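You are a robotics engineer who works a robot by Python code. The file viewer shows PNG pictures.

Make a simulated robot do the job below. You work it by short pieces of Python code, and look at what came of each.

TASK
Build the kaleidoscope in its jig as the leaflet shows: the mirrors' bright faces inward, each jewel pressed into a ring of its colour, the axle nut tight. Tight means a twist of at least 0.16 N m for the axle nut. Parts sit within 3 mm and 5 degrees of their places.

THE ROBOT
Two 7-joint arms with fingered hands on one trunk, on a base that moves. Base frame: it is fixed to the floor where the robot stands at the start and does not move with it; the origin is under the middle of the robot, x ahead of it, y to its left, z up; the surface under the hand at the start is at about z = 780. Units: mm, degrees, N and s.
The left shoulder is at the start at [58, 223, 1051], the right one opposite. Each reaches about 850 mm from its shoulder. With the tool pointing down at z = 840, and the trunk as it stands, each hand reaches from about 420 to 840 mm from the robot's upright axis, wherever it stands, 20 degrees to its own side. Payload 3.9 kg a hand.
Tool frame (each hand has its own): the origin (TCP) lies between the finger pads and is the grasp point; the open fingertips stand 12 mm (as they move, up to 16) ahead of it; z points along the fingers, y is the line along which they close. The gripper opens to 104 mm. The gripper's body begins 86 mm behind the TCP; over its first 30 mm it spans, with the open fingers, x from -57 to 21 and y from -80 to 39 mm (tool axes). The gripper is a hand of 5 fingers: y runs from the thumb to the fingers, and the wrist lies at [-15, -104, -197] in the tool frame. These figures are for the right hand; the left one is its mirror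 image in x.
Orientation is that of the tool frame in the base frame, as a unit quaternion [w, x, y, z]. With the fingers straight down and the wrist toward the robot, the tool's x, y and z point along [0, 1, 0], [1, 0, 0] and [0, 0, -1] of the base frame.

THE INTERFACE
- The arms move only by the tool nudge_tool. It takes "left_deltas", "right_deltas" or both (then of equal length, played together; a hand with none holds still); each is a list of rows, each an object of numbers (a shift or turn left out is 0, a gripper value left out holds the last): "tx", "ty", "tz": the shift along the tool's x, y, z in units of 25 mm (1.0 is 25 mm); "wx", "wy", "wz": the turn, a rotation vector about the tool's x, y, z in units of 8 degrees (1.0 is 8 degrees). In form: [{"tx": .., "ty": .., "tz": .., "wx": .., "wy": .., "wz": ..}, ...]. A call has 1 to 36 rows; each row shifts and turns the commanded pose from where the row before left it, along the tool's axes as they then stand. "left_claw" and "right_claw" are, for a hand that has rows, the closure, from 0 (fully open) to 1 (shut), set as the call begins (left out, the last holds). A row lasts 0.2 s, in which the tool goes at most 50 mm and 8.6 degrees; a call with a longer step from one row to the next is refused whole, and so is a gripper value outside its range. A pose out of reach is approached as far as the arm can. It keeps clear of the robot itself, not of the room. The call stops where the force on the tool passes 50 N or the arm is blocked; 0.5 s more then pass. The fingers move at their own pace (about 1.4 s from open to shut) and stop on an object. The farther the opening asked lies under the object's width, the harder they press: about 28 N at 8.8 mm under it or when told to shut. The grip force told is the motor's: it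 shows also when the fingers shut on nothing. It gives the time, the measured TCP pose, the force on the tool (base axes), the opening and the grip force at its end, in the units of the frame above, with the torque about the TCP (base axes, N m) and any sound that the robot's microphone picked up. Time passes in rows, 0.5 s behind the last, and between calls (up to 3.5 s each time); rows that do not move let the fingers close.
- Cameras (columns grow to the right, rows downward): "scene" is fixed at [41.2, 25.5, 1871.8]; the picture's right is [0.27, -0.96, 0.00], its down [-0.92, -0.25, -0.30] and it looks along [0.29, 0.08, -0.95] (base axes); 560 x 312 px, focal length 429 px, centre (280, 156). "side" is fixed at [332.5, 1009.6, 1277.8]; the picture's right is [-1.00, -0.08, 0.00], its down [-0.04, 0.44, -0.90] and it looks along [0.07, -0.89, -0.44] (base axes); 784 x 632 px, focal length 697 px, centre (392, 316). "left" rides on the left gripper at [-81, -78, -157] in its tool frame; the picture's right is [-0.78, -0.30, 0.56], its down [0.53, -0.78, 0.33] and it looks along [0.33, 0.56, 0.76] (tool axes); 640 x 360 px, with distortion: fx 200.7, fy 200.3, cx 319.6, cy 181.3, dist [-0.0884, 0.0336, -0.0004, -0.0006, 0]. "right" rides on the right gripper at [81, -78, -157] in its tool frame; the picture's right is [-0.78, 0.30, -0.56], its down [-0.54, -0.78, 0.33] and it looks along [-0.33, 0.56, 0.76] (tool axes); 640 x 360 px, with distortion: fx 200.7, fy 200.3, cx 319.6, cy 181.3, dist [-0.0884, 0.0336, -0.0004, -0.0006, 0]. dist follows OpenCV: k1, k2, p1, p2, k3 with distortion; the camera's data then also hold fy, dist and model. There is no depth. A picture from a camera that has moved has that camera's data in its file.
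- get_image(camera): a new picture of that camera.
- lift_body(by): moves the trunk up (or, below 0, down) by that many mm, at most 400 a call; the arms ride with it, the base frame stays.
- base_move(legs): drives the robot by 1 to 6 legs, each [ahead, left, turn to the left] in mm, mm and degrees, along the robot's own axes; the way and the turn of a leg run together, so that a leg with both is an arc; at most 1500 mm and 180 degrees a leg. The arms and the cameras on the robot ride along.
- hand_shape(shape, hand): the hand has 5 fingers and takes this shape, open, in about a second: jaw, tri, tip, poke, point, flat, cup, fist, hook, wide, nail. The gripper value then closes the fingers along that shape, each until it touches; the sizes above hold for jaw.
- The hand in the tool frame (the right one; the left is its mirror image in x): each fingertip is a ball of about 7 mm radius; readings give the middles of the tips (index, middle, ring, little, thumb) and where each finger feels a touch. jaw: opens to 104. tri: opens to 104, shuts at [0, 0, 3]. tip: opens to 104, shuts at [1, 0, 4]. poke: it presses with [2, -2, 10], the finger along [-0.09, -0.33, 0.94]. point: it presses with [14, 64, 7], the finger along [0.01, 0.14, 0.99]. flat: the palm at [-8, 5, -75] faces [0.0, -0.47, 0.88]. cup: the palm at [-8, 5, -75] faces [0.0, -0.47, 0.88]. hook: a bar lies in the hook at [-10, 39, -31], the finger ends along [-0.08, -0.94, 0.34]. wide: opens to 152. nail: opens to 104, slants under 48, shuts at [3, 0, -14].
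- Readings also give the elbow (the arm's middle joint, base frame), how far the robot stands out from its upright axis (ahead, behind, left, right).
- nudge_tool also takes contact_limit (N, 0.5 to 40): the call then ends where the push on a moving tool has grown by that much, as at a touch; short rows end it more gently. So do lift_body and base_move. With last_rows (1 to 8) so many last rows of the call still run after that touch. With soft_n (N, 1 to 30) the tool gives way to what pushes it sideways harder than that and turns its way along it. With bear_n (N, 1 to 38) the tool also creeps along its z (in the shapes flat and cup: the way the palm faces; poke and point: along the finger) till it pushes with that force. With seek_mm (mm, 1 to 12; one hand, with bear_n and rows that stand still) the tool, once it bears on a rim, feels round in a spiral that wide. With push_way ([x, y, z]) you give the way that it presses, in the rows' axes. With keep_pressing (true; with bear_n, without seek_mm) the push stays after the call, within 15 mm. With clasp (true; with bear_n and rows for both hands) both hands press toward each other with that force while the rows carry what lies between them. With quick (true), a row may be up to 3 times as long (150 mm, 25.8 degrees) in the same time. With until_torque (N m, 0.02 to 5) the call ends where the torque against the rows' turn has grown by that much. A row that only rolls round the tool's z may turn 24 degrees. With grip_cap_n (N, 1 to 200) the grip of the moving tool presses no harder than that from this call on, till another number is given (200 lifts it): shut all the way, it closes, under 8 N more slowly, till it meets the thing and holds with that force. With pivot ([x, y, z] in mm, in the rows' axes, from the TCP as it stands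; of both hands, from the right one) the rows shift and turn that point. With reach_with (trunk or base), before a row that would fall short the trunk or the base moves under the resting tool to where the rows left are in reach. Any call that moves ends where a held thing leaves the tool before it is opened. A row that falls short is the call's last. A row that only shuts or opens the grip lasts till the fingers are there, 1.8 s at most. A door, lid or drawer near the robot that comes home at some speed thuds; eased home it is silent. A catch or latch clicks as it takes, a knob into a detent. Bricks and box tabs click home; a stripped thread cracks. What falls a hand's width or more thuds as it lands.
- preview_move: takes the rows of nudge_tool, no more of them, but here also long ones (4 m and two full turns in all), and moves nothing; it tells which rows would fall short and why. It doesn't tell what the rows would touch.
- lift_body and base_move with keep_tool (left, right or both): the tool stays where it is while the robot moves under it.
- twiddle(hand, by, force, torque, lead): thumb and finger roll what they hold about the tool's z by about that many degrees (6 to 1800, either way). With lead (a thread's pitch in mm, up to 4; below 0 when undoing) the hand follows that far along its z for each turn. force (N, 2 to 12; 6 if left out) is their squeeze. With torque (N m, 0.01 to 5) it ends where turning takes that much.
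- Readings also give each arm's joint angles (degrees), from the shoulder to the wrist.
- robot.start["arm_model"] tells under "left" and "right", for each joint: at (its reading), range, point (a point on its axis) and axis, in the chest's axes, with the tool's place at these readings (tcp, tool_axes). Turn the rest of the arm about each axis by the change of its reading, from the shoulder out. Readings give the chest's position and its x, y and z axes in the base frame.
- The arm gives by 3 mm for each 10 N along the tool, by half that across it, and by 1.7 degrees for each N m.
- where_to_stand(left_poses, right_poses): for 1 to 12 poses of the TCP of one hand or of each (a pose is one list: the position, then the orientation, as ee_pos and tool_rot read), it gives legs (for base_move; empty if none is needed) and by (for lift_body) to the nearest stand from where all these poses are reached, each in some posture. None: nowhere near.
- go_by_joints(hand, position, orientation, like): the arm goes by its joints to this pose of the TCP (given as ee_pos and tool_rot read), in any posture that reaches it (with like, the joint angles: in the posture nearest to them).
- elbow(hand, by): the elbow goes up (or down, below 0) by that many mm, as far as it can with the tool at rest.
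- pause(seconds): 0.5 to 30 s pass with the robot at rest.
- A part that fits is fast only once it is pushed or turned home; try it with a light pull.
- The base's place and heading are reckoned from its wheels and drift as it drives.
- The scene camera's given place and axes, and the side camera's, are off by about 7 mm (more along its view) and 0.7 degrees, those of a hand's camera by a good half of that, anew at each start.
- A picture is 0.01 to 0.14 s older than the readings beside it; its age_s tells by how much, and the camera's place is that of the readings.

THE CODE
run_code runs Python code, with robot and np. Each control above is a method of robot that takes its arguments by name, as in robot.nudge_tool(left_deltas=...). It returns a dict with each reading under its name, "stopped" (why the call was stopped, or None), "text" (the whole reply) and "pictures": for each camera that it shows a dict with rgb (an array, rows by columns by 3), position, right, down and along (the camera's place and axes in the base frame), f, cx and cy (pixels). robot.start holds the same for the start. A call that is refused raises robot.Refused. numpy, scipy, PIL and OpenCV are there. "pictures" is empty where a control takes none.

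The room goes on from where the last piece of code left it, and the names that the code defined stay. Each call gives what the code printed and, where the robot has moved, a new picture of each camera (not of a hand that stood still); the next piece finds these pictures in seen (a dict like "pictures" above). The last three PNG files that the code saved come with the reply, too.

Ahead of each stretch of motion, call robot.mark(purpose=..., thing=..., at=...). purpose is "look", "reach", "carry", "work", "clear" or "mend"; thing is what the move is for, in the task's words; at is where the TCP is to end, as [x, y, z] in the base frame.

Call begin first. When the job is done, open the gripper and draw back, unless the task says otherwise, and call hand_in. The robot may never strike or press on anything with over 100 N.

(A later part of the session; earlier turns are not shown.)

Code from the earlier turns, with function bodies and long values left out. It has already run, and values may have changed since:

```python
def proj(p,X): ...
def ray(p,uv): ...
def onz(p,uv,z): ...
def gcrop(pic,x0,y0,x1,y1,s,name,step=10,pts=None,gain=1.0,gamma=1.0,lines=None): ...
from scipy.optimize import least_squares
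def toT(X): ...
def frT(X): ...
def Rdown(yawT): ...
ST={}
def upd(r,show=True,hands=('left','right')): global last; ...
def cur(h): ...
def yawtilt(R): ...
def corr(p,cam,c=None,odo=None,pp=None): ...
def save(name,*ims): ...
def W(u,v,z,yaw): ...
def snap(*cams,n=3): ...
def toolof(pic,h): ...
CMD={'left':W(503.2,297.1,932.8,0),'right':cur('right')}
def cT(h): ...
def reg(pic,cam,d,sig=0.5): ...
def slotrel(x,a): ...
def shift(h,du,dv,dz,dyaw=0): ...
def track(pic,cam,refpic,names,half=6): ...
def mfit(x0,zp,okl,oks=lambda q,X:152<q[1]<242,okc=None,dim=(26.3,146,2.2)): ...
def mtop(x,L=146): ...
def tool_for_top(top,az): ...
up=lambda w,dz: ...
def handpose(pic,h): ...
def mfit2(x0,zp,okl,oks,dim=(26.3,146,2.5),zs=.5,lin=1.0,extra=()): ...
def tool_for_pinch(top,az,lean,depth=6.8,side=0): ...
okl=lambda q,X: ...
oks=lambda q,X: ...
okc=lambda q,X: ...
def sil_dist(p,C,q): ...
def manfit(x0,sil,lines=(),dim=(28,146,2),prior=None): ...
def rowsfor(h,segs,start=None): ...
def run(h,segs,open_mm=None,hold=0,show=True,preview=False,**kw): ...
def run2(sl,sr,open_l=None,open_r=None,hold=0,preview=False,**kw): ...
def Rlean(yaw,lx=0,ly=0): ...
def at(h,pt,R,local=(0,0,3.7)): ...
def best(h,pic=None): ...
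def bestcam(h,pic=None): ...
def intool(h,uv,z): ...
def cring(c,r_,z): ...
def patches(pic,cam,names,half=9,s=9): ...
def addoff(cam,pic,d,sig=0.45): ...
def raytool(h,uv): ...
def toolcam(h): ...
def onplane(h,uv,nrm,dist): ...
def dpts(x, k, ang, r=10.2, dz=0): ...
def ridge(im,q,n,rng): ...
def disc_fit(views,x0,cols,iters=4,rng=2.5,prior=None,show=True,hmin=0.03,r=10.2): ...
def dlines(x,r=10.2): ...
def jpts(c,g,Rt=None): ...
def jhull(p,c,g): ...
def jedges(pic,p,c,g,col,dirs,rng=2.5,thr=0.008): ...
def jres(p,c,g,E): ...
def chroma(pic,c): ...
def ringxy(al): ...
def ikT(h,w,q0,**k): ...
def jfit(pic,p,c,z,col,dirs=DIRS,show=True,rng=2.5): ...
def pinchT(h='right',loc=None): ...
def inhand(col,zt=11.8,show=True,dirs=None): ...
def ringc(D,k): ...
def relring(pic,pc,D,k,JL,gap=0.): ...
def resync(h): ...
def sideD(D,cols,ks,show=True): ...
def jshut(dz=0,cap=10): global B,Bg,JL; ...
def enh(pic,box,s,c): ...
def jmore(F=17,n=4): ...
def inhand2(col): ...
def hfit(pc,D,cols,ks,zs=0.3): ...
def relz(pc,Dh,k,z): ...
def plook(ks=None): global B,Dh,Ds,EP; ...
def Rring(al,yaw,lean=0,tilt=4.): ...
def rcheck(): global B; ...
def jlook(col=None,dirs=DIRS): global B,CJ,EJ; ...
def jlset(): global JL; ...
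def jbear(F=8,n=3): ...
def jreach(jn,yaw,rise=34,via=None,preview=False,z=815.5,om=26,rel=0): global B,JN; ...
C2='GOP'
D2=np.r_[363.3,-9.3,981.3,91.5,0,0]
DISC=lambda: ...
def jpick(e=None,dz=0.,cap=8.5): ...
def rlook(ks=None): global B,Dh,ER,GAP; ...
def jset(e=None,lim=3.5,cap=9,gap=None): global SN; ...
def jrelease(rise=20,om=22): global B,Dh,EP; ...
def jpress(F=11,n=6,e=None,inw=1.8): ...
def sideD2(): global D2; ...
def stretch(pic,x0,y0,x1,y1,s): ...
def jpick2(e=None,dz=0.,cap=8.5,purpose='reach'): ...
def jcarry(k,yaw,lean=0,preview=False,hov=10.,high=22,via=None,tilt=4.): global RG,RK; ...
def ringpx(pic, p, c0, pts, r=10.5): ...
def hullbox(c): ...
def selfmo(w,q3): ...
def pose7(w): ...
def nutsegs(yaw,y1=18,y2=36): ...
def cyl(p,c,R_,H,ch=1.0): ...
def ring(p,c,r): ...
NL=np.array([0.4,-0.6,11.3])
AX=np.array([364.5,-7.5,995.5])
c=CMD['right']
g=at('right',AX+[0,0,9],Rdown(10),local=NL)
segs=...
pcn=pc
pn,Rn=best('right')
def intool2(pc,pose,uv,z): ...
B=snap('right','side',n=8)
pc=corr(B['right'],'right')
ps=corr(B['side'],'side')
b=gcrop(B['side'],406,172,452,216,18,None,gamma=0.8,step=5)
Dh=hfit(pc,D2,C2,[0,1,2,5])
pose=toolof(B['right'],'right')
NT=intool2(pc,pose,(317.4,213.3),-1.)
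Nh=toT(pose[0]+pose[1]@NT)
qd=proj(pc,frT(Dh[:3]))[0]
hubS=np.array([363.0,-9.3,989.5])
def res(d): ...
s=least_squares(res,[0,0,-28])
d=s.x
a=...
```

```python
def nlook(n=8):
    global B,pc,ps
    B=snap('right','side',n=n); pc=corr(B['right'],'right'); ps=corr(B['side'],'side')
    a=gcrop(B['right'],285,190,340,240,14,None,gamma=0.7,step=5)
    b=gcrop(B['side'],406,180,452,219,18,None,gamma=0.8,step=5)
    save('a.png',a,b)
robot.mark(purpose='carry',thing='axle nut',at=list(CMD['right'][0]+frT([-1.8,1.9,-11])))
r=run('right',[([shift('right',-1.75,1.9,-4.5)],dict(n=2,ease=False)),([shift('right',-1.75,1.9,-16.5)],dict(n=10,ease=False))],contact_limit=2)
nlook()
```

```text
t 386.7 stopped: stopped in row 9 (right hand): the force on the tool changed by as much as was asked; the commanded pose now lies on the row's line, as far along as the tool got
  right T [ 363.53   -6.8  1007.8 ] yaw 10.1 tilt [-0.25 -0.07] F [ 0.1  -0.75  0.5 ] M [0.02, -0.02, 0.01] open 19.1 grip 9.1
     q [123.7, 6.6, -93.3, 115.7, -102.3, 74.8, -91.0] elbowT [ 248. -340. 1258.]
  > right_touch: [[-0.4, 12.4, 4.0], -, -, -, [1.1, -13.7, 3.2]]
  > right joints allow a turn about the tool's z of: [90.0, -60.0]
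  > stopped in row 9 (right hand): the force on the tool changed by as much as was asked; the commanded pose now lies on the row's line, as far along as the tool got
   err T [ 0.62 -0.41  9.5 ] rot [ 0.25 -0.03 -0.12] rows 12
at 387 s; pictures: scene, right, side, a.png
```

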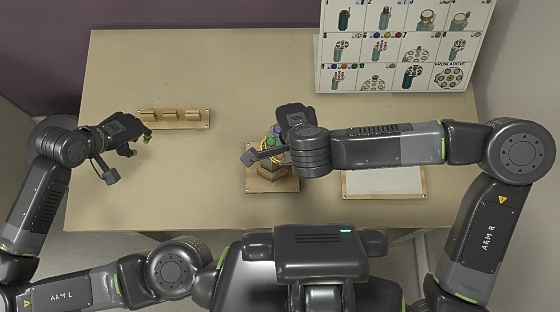

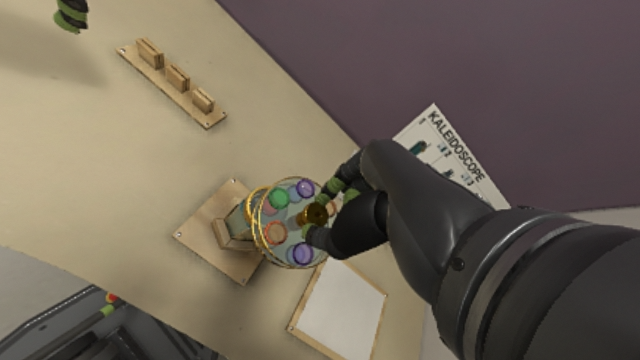

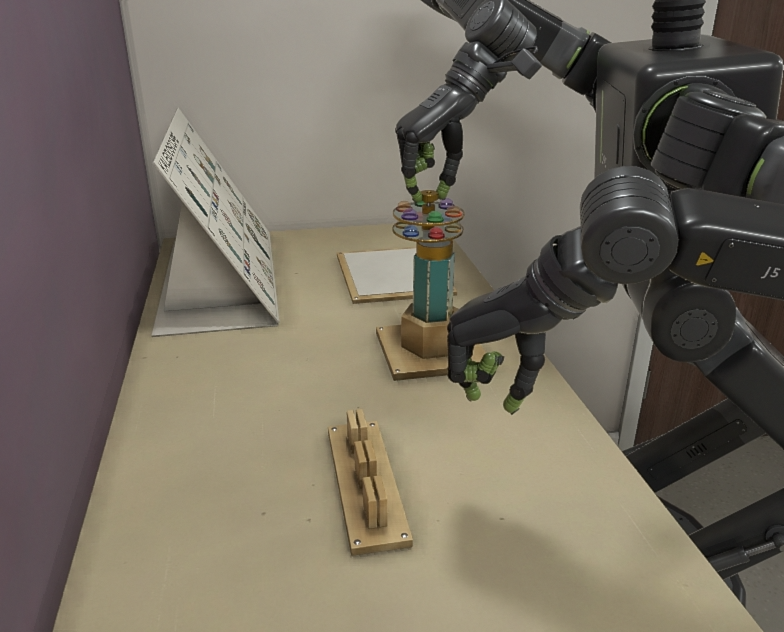

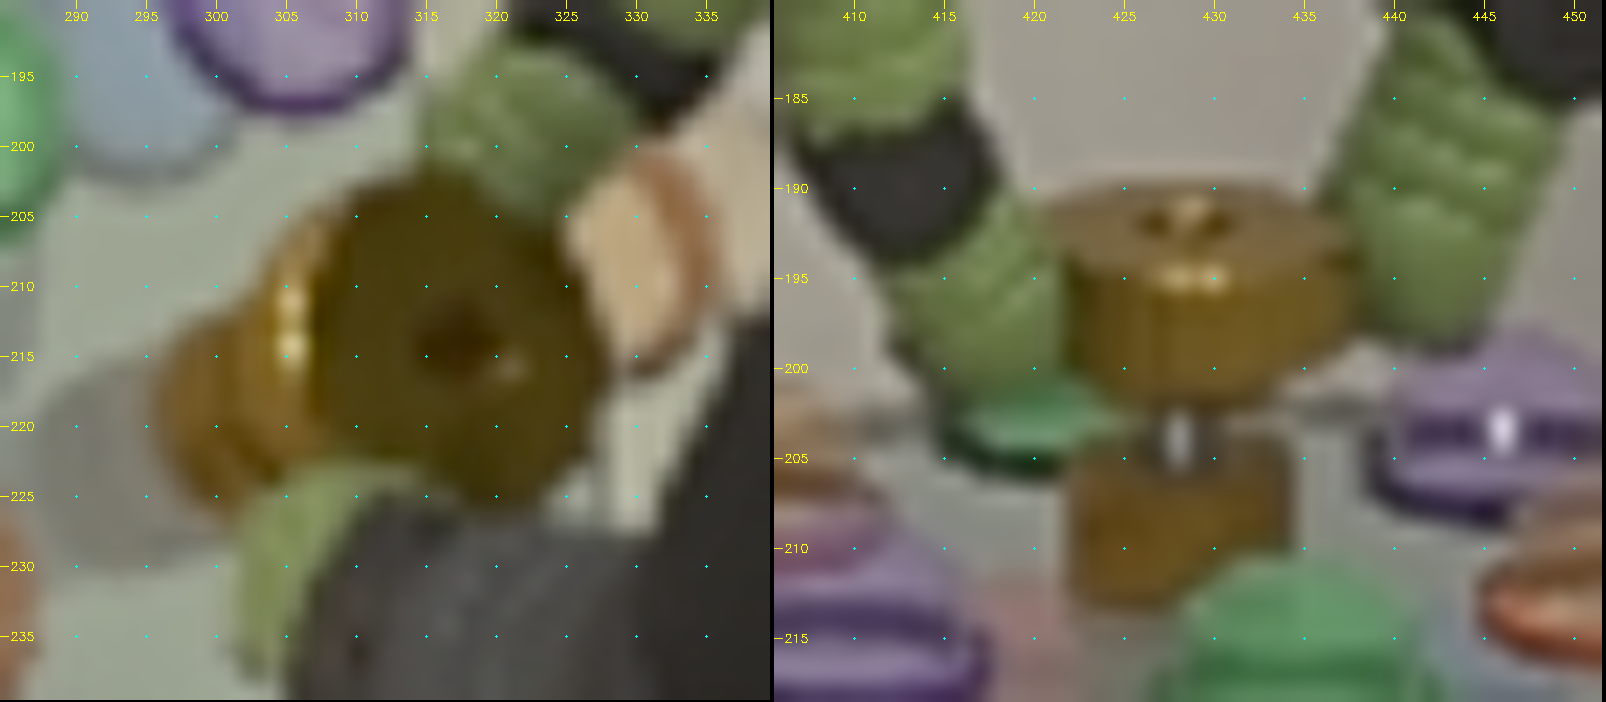

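```python
def nrel(hole,side_hole,side_hub,ks=[0,1,2,5],hub=None):
    global Dh
    Dh=hfit(pc,D2,C2,ks); pose=toolof(B['right'],'right')
    NT=intool2(pc,pose,hole,-1.); Nh=toT(pose[0]+pose[1]@NT)
    qd=proj(pc,frT(Dh[:3]))[0]
    def res(d):
        a=proj(pc,frT(Nh+d-[0,0,8.2]))[0]-qd
        b=(proj(ps,frT(hubS))[0]-proj(ps,frT(hubS-d))[0])-(np.array(side_hub)-np.array(side_hole))
        return np.r_[a/.5,b/.3]
    s=least_squares(res,[0,0,-18]); d=s.x; print('NT',NT,'hub-nut',d,s.fun)
    a=gcrop(B['right'],265,170,345,270,9,None,gamma=0.7,step=0,lines=[proj(pc,l) for l in dlines(Dh,10.6)]+[ring(pc,Nh+d,9.4),ring(pc,Nh+d-[0,0,9.5],9.4),ring(pc,Nh,12.8),ring(pc,Nh,3.2)])
    save('a.png',a); return d
d=nrel((317.8,214.0),(428.5,191.9),(428.2,204.8))
```

```text
disc [364.11  -7.71 979.18  90.59  -0.26  -0.55] [(1, 18), (2, 9), (5, 13)] rms 0.3323027868181681
NT [ 0.13  0.54 -1.  ] hub-nut [ -0.07   0.24 -18.13] [ 0.3  -0.16  0.22  0.15]
at 387 s; pictures: a.png
```

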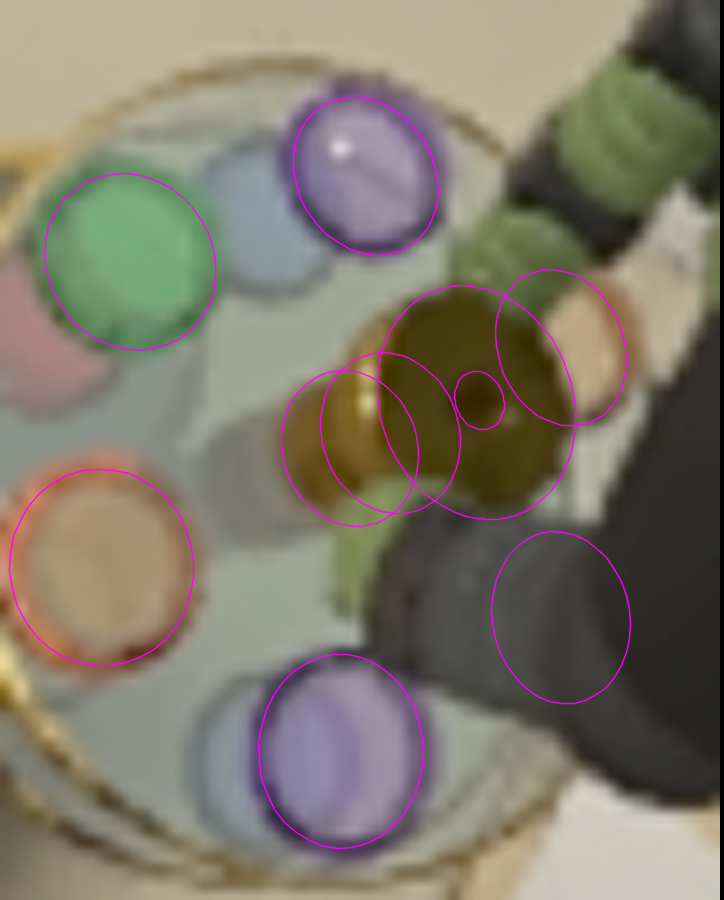

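```python
rows=[{}]+[{'wz':0.7}]+[{'wz':1.05}]*5+[{'wz':0.55}]
print(robot.preview_move(right_deltas=rows)['text'].split('\n')[0])
robot.mark(purpose='work',thing='axle nut',at=list(cur('right')[0]-[0,0,0.5]))
r=robot.nudge_tool(right_deltas=rows,bear_n=3); upd(r,hands=('right',))
nlook()
```

```text
every row is in reach
t 388.6 stopped: None
  right T [ 363.75   -6.76 1005.2 ] yaw -41.9 tilt [ 0.28 -0.16] F [-0.46 -0.91  3.5 ] M [0.05, -0.03, 0.03] open 19.1 grip 9.0
     q [128.8, -10.0, -95.8, 100.4, -86.8, 99.2, -47.6] elbowT [ 252. -244. 1277.]
  > right_touch: [[0.2, 11.8, 4.1], -, -, -, [-1.1, -11.8, 3.2]]
  > right joints allow a turn about the tool's z of: [30.0, -110.0]
at 389 s; pictures: scene, right, side, a.png
```

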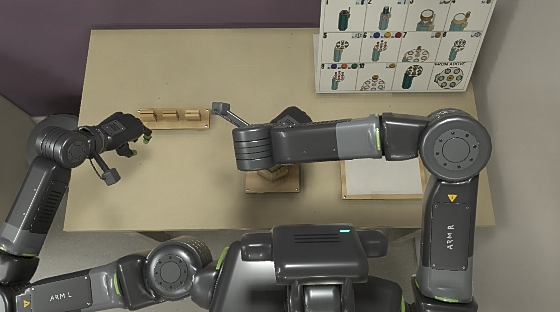

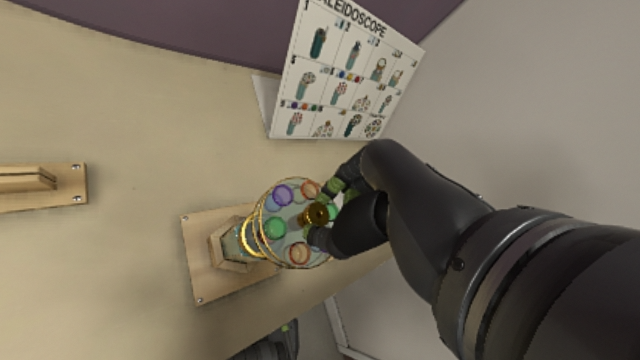

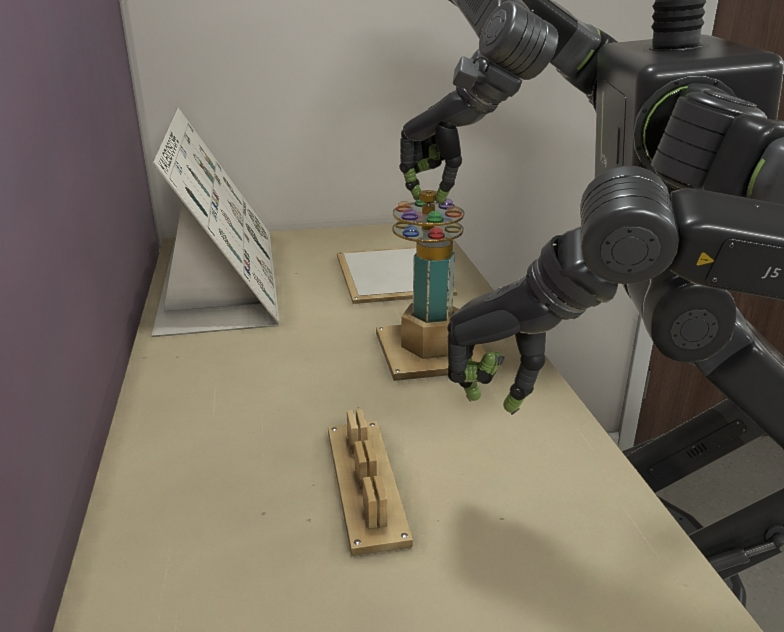

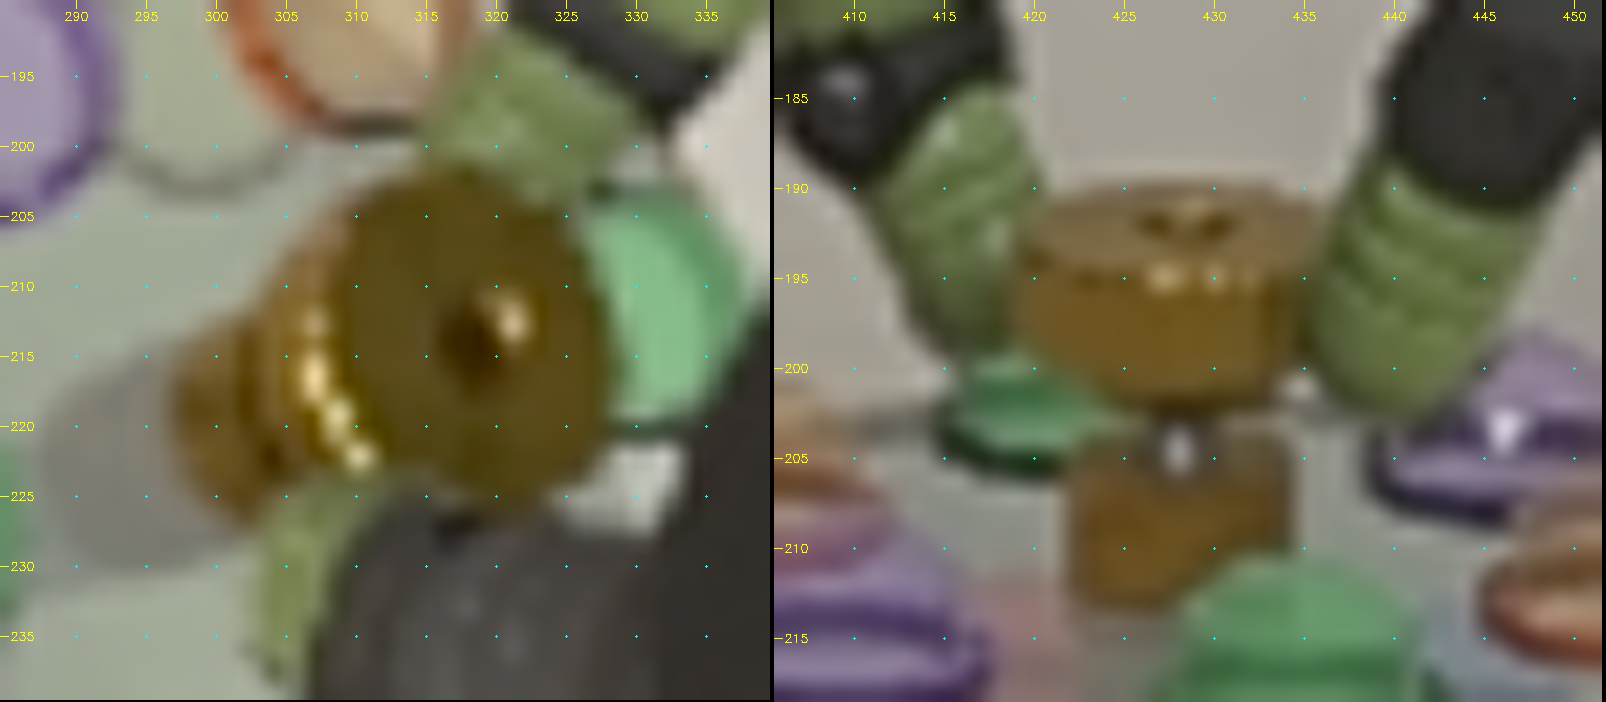

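```python
Bprev=B
robot.mark(purpose='work',thing='axle nut',at=list(cur('right')[0]+[0,0,3]))
r=robot.nudge_tool(right_deltas=[{'tz':-2/25}]*2+[{'tz':-1/25}]*2+[{},{}],contact_limit=5.2); upd(r,hands=('right',))
nlook()
```

```text
t 390.2 stopped: stopped in row 5 (right hand): the force on the tool changed by as much as was asked; the commanded pose now lies on the row's line, as far along as the tool got
  right T [ 363.94   -6.81 1008.5 ] yaw -41.7 tilt [ 0.32 -0.27] F [ 0.42 -1.47 -1.7 ] M [-0.02, 0.01, -0.03] open 19.1 grip 9.1
     q [128.9, -10.0, -95.6, 100.3, -86.7, 99.4, -47.8] elbowT [ 252. -247. 1279.]
  > right_touch: [[0.3, 12.1, 3.8], -, -, -, [1.4, -12.9, 3.0]]
  > right joints allow a turn about the tool's z of: [30.0, -110.0]
  > stopped in row 5 (right hand): the force on the tool changed by as much as was asked; the commanded pose now lies on the row's line, as far along as the tool got
at 390 s; pictures: scene, side, a.png
```

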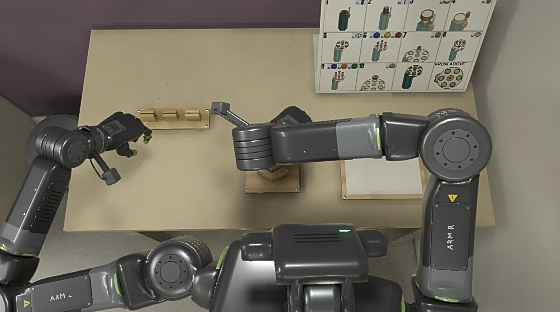

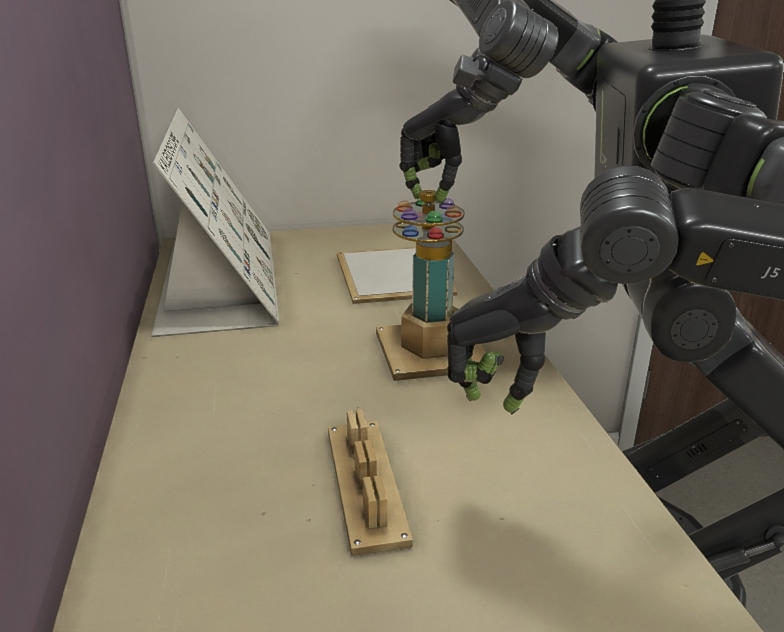

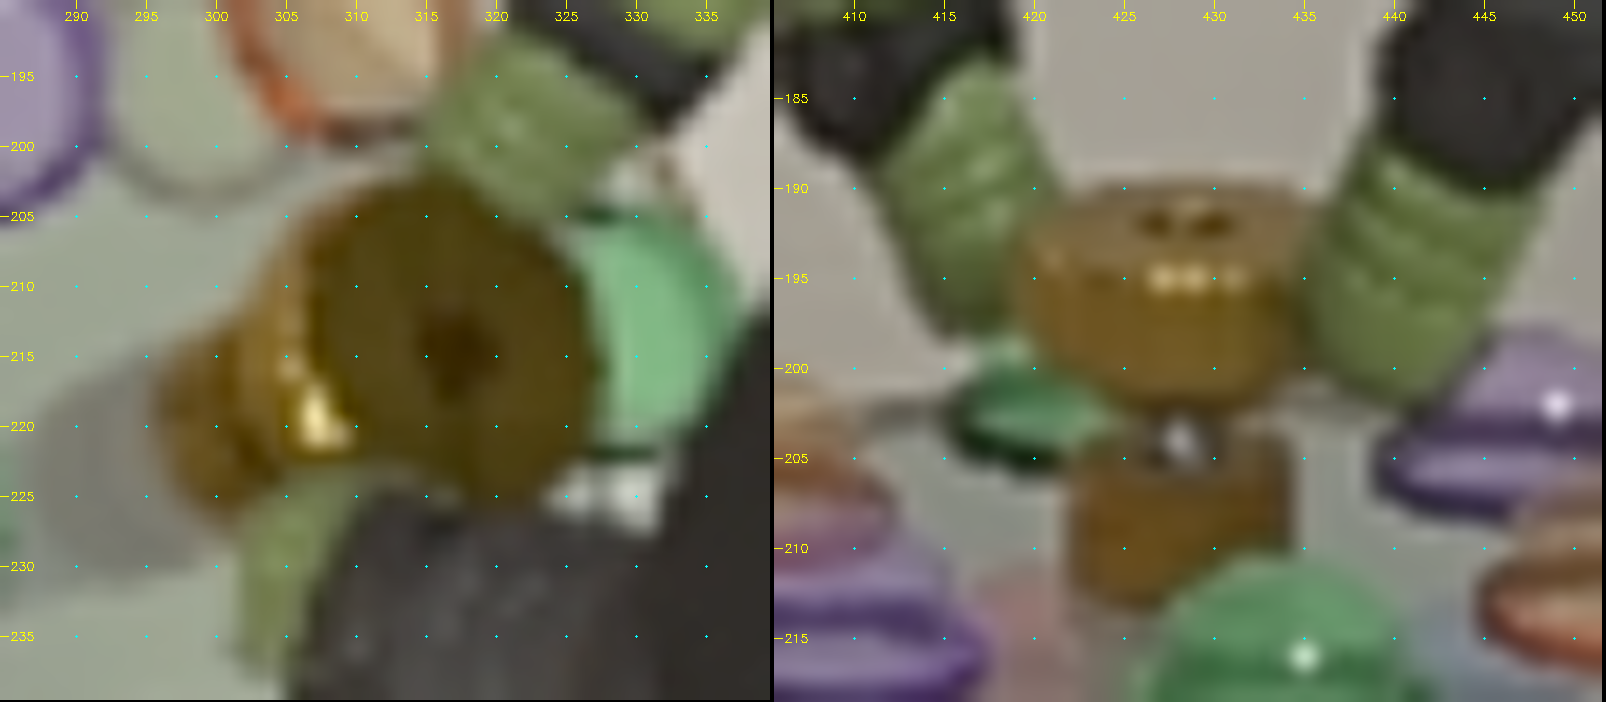

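```python
robot.mark(purpose='work',thing='axle nut',at=list(cur('right')[0]-[0,0,2]))
r=robot.twiddle(hand='right',by=360,force=6,torque=0.08,lead=2.0); upd(r,hands=('right',))
print({k:v for k,v in r.items() if k not in ('text','pictures') and not k.startswith('left')})
nlook()
```

```text
t 410.7 stopped: None
  right T [ 364.18   -7.08 1006.7 ] yaw -41.7 tilt [ 0.32 -0.27] F [ 0.16 -0.56  0.3 ] M [-0.02, 0.0, -0.02] open 26.7 grip 0.1
     q [128.8, -10.1, -95.7, 100.3, -86.7, 99.3, -47.7] elbowT [ 252. -247. 1279.]
  > fingers rolled: 363.0
  > strokes: 10
{'stopped': None, 't': 410.7, 'right_ee_pos': [352.9, 90.2, 1006.7], 'right_tool_rot': [0.003, 0.849, 0.528, 0.002], 'right_wrist_force': [0.3, -0.5, 0.3], 'right_moment': [-0.02, 0.0, -0.02], 'right_opening': 26.7, 'right_gripper_force': 0.1, 'right_shape': 'tip', 'right_fingertips': [[5.9, 19.5, 3.7], [-8.5, -2.1, -50.8], [-25.5, -5.9, -59.0], [-36.9, -6.0, -64.4], [-6.5, -20.4, 3.2]], 'right_joint angles': [128.8, -10.1, -95.7, 100.3, -86.7, 99.3, -47.7], 'right_elbow': [308.2, -170.7, 1278.9], 'trunk travel left (down, up)': [-224.0, 168.0], 'robot x, y, heading': [-3.7, -21.8, -0.0], 'stands out': [400.0, 406.0, 579.0, 283.0], 'chest position': [-1.7, -18.4, 1108.4], 'chest axes': [[0.9949, -0.0019, -0.101], [0.0016, 1.0, -0.0028], [0.101, 0.0026, 0.9949]], 'fingers rolled': 363.0, 'strokes': 10}
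at 411 s; pictures: scene, right, side, a.png
```

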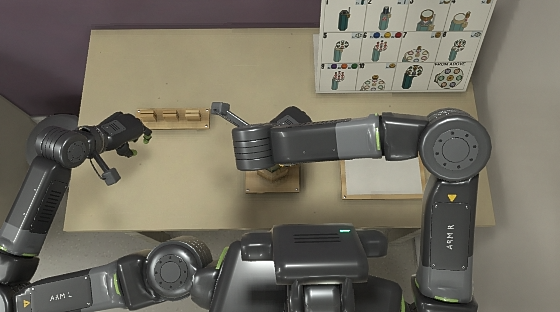

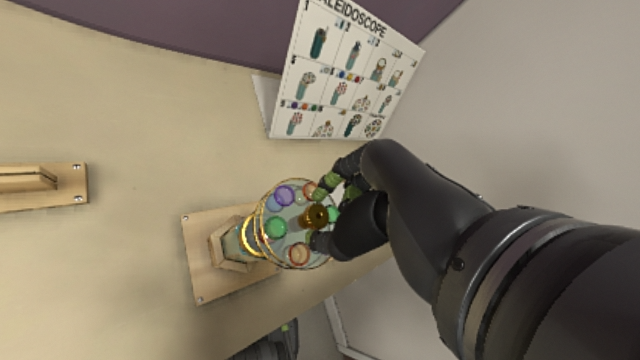

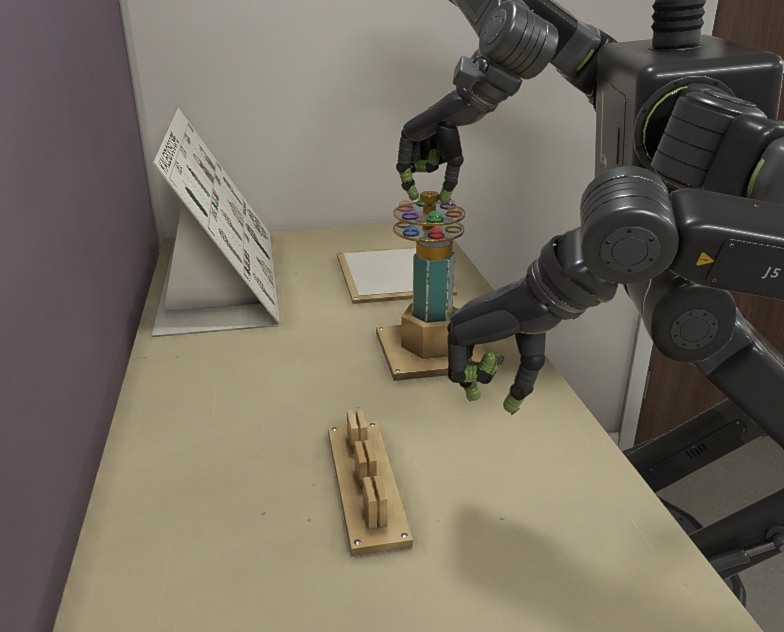

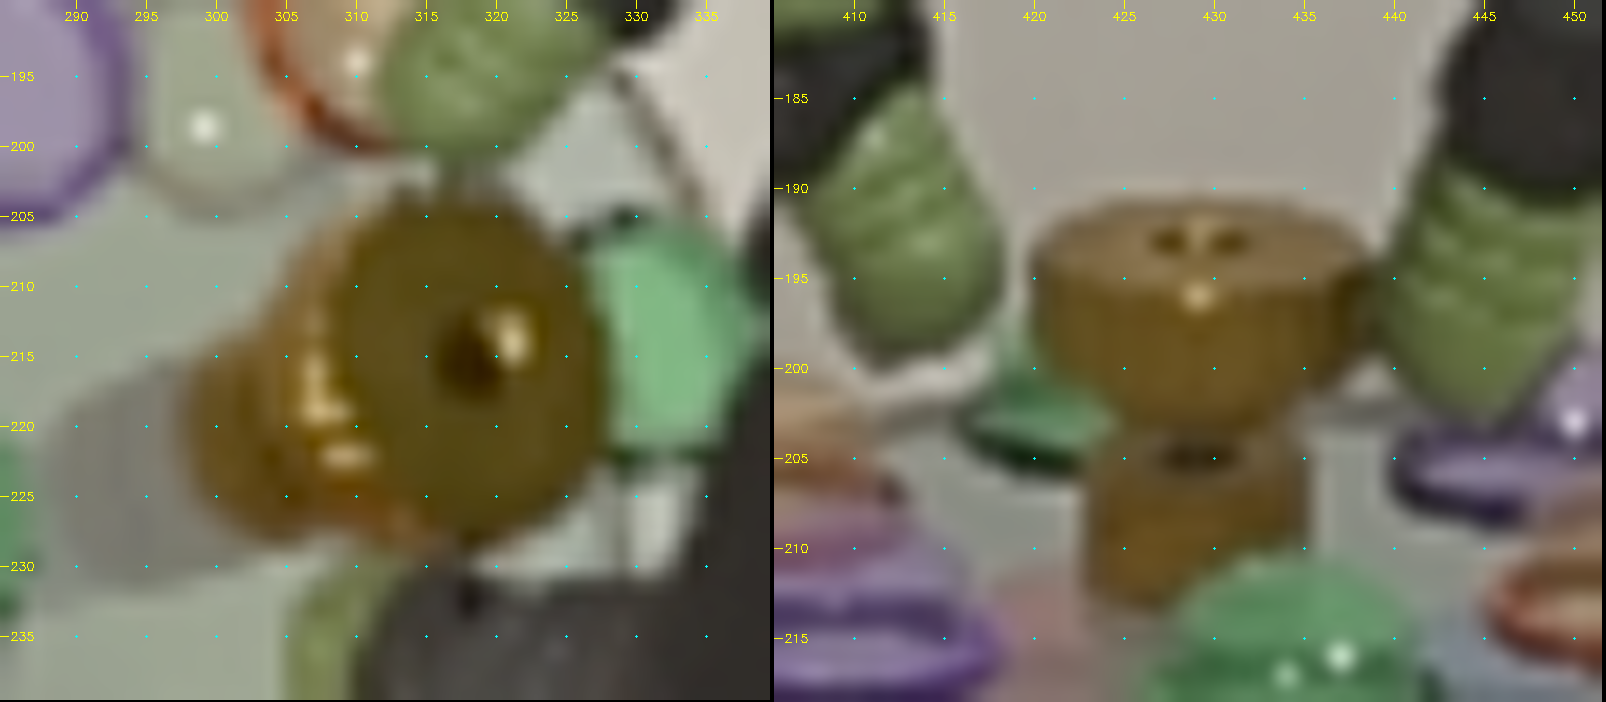

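```python
robot.mark(purpose='work',thing='axle nut',at=list(cur('right')[0]-[0,0,4]))
r=robot.twiddle(hand='right',by=1200,force=7,torque=0.21,lead=1.5); upd(r,hands=('right',))
nlook()
```

```text
t 480.6 stopped: None
  right T [ 363.     -7.59 1002.6 ] yaw -52.0 tilt [ 0.4  -0.27] F [-0.14  0.25 -0.2 ] M [0.01, -0.01, -0.01] open 30.5 grip 0.0
     q [125.6, -12.4, -94.1, 96.2, -85.4, 106.5, -39.9] elbowT [ 261. -236. 1254.]
  > left_mean force: [-0.06, 0.21, 0.15]
  > right_mean force: [0.51, 0.65, 0.06]
  > fingers rolled: 843.0
  > strokes: 20
at 481 s; pictures: scene, right, side, a.png
```

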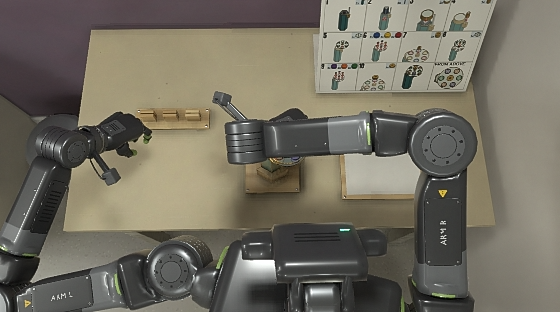

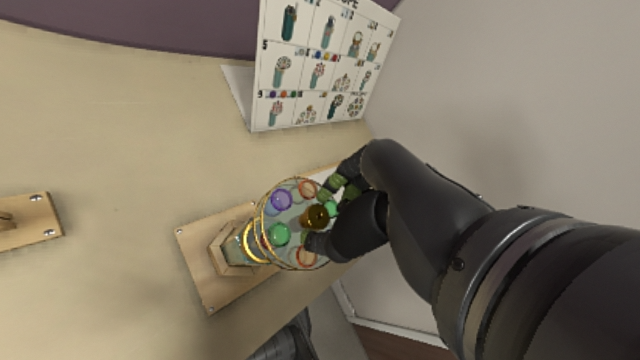

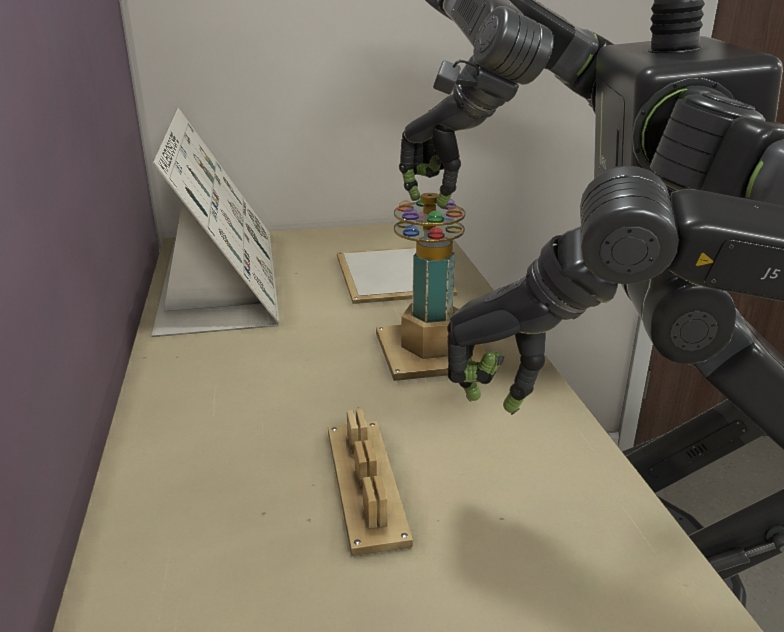

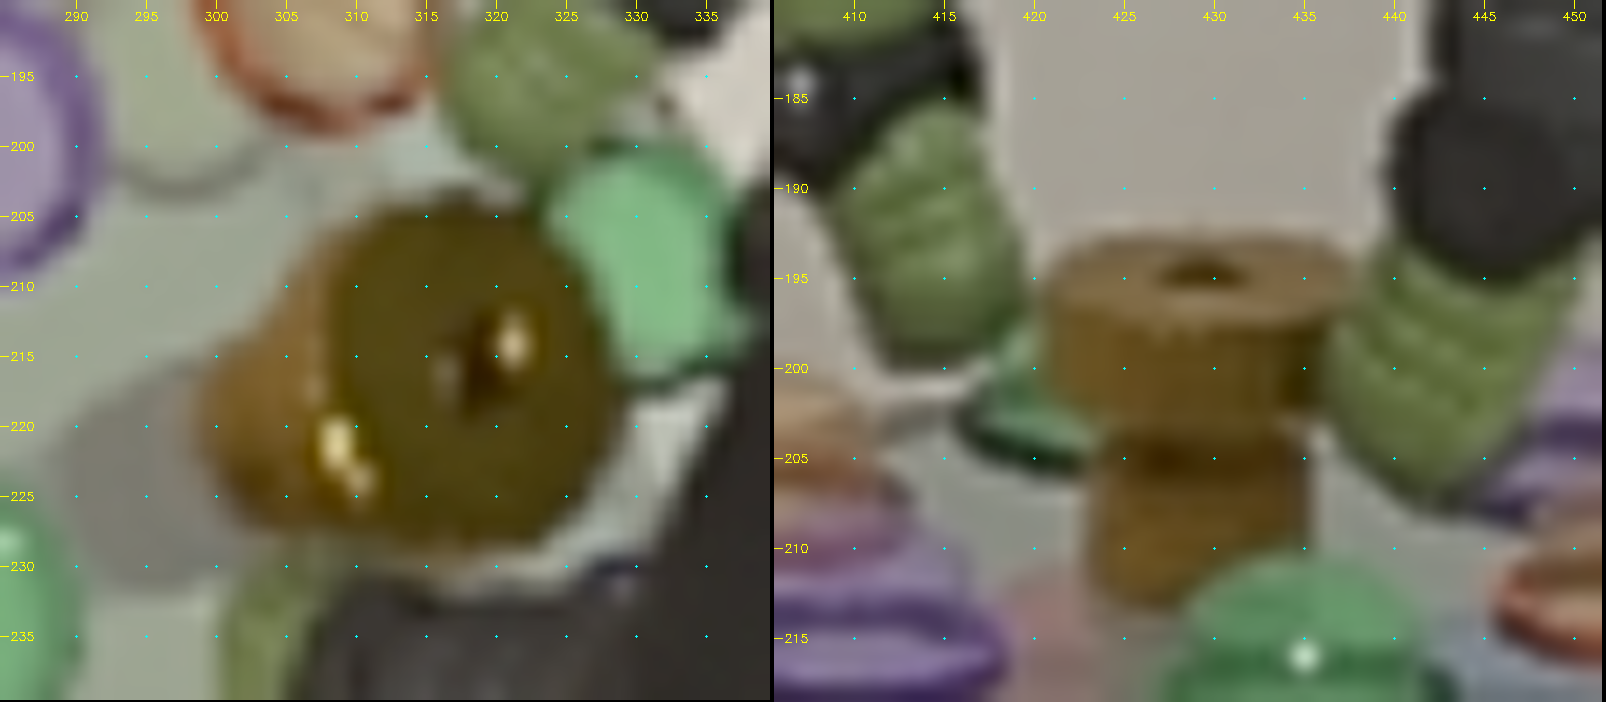

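```python
print(r['text']); print({k:v for k,v in r.items() if k not in ('text','pictures') and not k.startswith(('left','right'))})
```

```text
t: 480.6
left_ee_pos: [279.0, 430.3, 905.7]
left_tool_rot: [-0.005, 0.85, 0.527, 0.003]
left_wrist_force: [0.9, 0.6, -0.1]
left_mean force: [-0.06, 0.21, 0.15]
left_moment: [0.01, 0.02, 0.02]
left_opening: 24.8
left_gripper_force: 0.0
left_shape: tip
left_fingertips: [[-0.2, 19.7, 3.5], [8.1, -3.2, -46.4], [24.3, -7.1, -55.5], [36.0, -8.4, -60.7], [1.0, -20.3, 3.6]]
left_joint angles: [109.2, 121.3, -96.5, 126.0, 100.7, -63.7, -23.8]
left_elbow: [-108.3, 491.1, 1063.3]
right_ee_pos: [351.9, 89.4, 1002.6]
right_tool_rot: [0.003, 0.893, 0.45, 0.003]
right_wrist_force: [-0.2, 0.2, -0.2]
right_mean force: [0.51, 0.65, 0.06]
right_moment: [0.01, -0.01, -0.01]
right_opening: 30.5
right_gripper_force: 0.0
right_shape: tip
right_fingertips: [[-0.2, 23.2, 4.1], [-8.0, -4.1, -48.1], [-25.2, -6.8, -56.0], [-36.8, -7.2, -61.5], [-0.4, -23.1, 3.2]]
right_joint angles: [125.6, -12.4, -94.1, 96.2, -85.4, 106.5, -39.9]
right_elbow: [314.2, -158.0, 1253.5]
trunk travel left (down, up): [-224.0, 168.0]
robot x, y, heading: [-3.7, -21.8, -0.0]
stands out: [397.0, 407.0, 579.0, 285.0]
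chest position: [-0.9, -18.6, 1105.3]
chest axes: [[0.9946, -0.0019, -0.1039], [0.0016, 1.0, -0.0029], [0.104, 0.0027, 0.9946]]
fingers rolled: 843.0
strokes: 20
{'stopped': None, 't': 480.6, 'trunk travel left (down, up)': [-224.0, 168.0], 'robot x, y, heading': [-3.7, -21.8, -0.0], 'stands out': [397.0, 407.0, 579.0, 285.0], 'chest position': [-0.9, -18.6, 1105.3], 'chest axes': [[0.9946, -0.0019, -0.1039], [0.0016, 1.0, -0.0029], [0.104, 0.0027, 0.9946]], 'fingers rolled': 843.0, 'strokes': 20}
at 481 s; pictures: none, as the robot has not moved
```

```python
pose=toolof(B['right'],'right')
for zt in (-2.5,-1.5,-.5): print(zt,intool2(pc,pose,(318.5,215.8),zt))
print(intool2(pc,pose,(317.8,214.0),-1))
ms=[robot.get_image(camera='right') for _ in range(4)]
print([m.get('right_moment') for m in ms], list(ms[0].keys())[:8])
sideD2()
save('a.png',gcrop(B['side'],385,180,475,260,9,None,gamma=0.7,lines=[proj(ps,l) for l in dlines(D2,10.5)]))
```

```text
-2.5 [-0.47 -1.51 -2.5 ]
-1.5 [-0.98 -0.99 -1.5 ]
-0.5 [-1.49 -0.47 -0.5 ]
[ 0.13  0.54 -1.  ]
[None, None, None, None] ['stopped', 'text', 'taken', 'pictures']
disc [362.86  -9.32 981.6   88.29   0.25   0.11] [(1, 15), (4, 11), (5, 11)] rms 0.2628278834109245
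at 481 s; pictures: a.png
```

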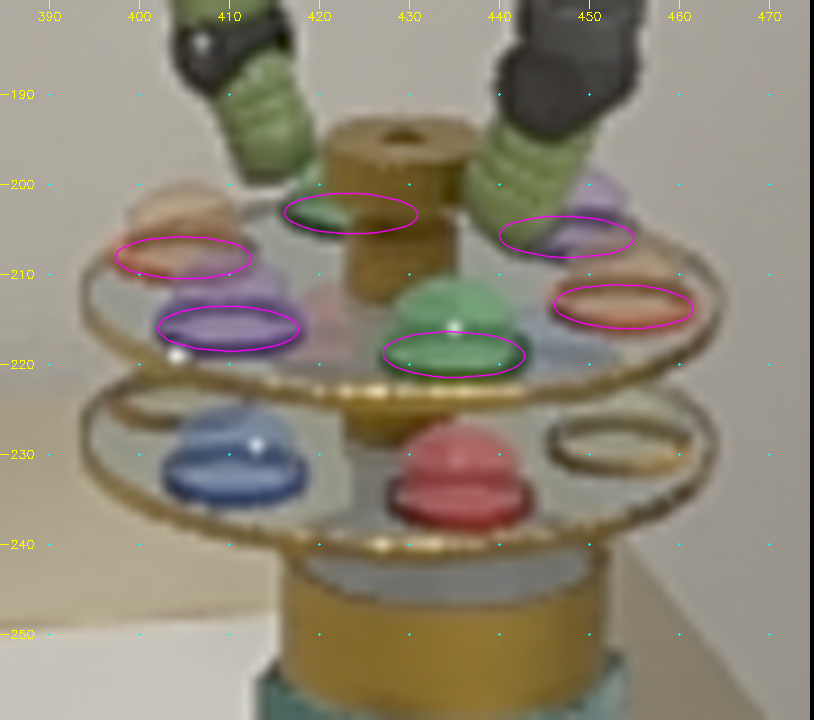

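```python
p,R=cur('right'); CMD['right']=(p,R)
tgt=p+frT([-1.2,0.55,0.3])
robot.mark(purpose='work',thing='axle nut',at=list(tgt))
segs=[([(tgt+[0,0,4],Rdown(-42)),(tgt+[0,0,4],Rdown(-6)),(tgt,Rdown(4))],dict(v=10,w=7,rounding=2))]
run('right',segs,preview=True)
r=run('right',segs,open_mm=34)
nlook()
pose=toolof(B['right'],'right')
```

```text
10 every row is in reach
t 483.1 stopped: None
  right T [ 363.09   -8.03 1003.3 ] yaw 4.2 tilt [ 0.04 -0.41] F [-0.14  0.25 -0.4 ] M [-0.02, -0.03, 0.0] open 32.9 grip 0.0
     q [121.0, 4.7, -90.5, 115.5, -104.1, 82.4, -85.3] elbowT [ 259. -332. 1241.]
  > right joints allow a turn about the tool's z of: [90.0, -60.0]
   err T [ 1.29 -0.99  0.4 ] rot [-0.01 -0.41 -0.24] rows 10
at 483 s; pictures: scene, right, side, a.png
```

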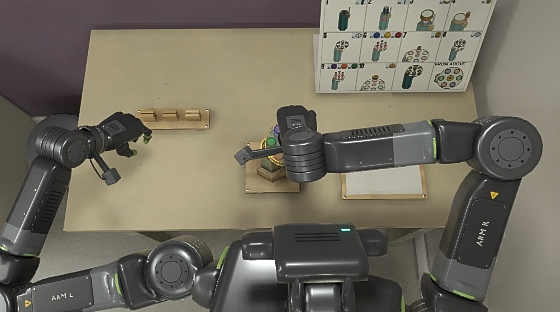

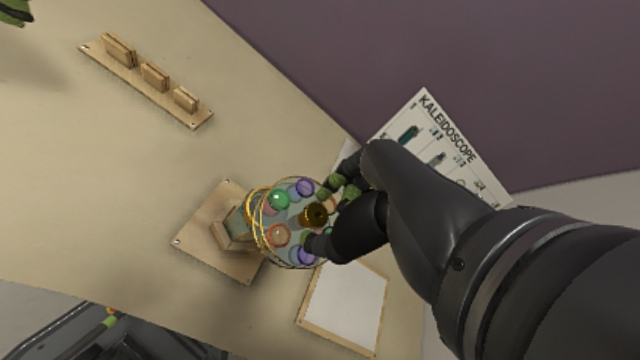

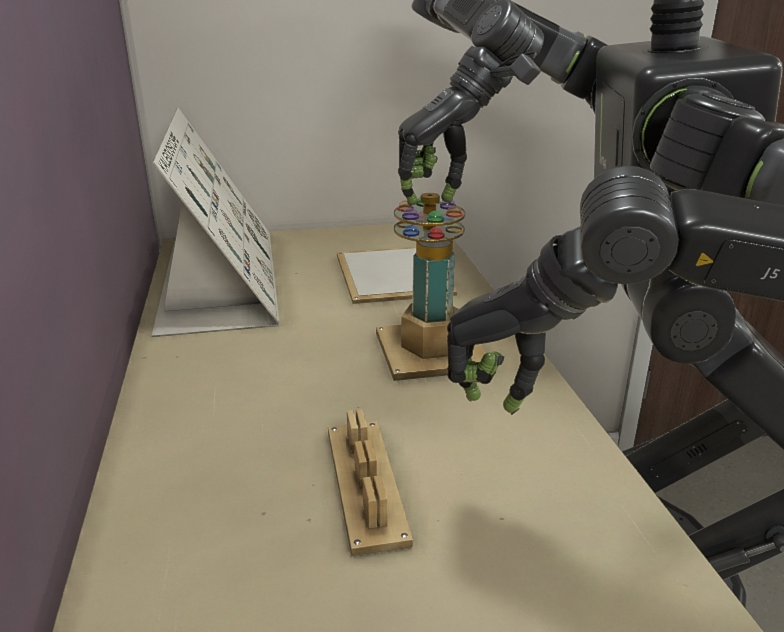

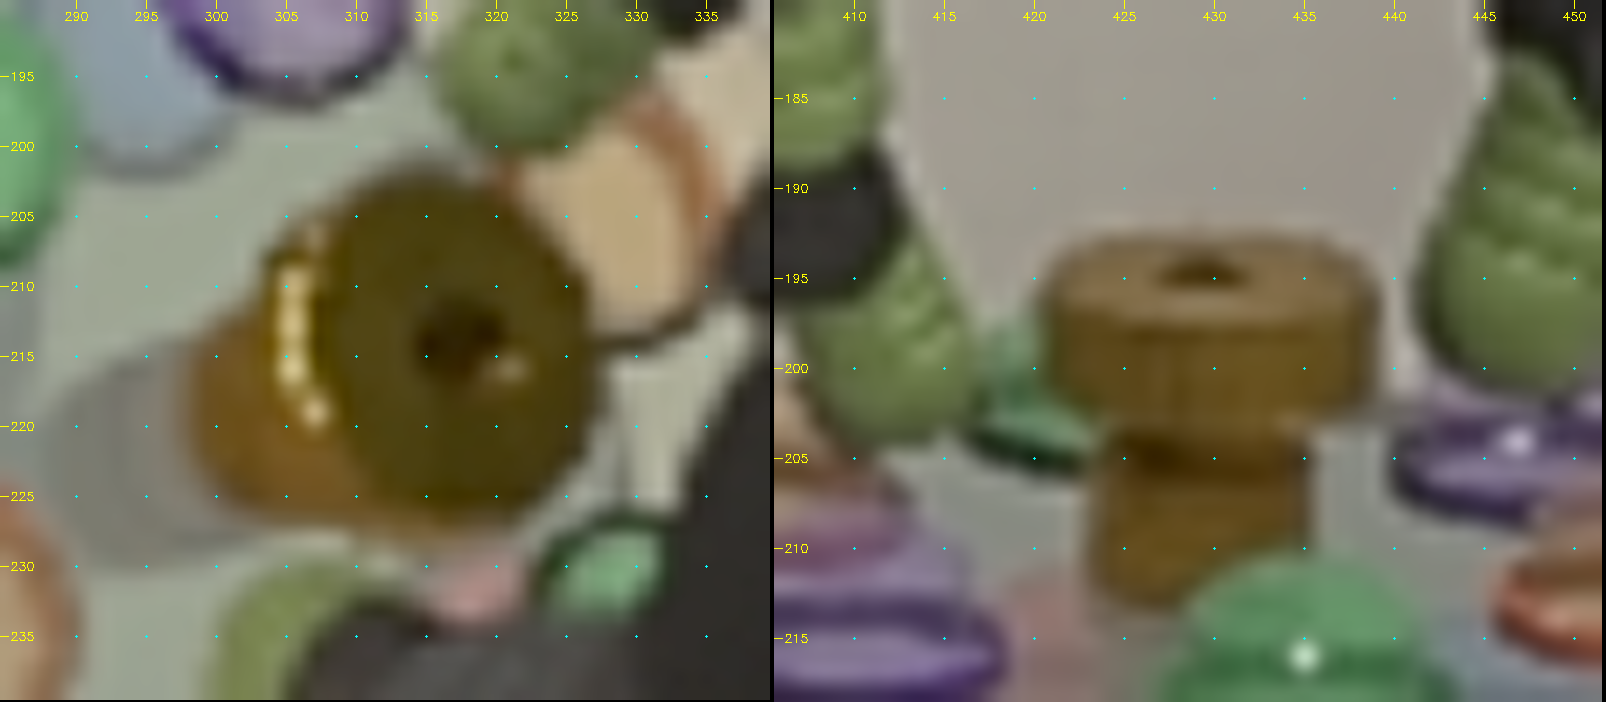

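```python
robot.mark(purpose='work',thing='axle nut',at=list(cur('right')[0]-[0,0,0.5]))
r=run('right',[([shift('right',-0.6,0.2,-0.5)],dict(n=1))],hold=2,open_mm=0,grip_cap_n=17)
print(ST['right_fingertips'])
if ST['right_gripper_force']>10 and 14<ST['right_opening']<24 and np.linalg.norm(ST['right_wrist_force'])<4:
    r=robot.nudge_tool(right_deltas=[{'wz':3/8}]*18,until_torque=0.2); upd(r,hands=('right',)); print(ST['right_fingertips'])
nlook()
```

```text
t 485.4 stopped: None
  right T [ 361.7    -8.16 1002.1 ] yaw 3.9 tilt [ 0.06 -0.25] F [ 1.32 -0.47 -0.1 ] M [0.01, -0.02, -0.02] open 18.0 grip 16.6
     q [121.0, 4.5, -90.5, 115.7, -104.2, 82.5, -84.7] elbowT [ 260. -334. 1238.]
  > left_mean force: [0.13, -0.13, -0.37]
  > right_mean force: [1.61, -0.32, 0.07]
  > right_touch: [[1.1, 11.6, 4.0], -, -, -, [-0.2, -12.0, 3.5]]
  > right joints allow a turn about the tool's z of: [90.0, -60.0]
   err T [ 0.5  -1.32 -0.3 ] rot [-0.04 -0.25  0.07] rows 3
[[-0.7, 16.4, 4.8], [-7.9, -1.8, -58.2], [-25.2, -6.3, -65.3], [-36.3, -5.7, -69.6], [0.5, -17.8, 3.0]]
t 490.1 stopped: None
  right T [ 369.37   -2.92 1003.7 ] yaw -49.9 tilt [0.55 0.71] F [19.56  9.95  1.5 ] M [0.06, -0.07, 0.05] open 5.4 grip 17.3
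     q [125.1, -11.5, -93.1, 97.1, -87.1, 105.8, -41.2] elbowT [ 264. -239. 1256.]
  > right_touch: [[0.8, 3.0, 3.4], -, -, -, -]
  > right joints allow a turn about the tool's z of: [40.0, -120.0]
[[2.4, 3.9, 2.1], [-7.9, -1.6, -59.2], [-25.1, -4.6, -65.4], [-37.0, -4.9, -70.6], [7.4, 0.8, -1.4]]
at 490 s; pictures: scene, right, side, a.png
```

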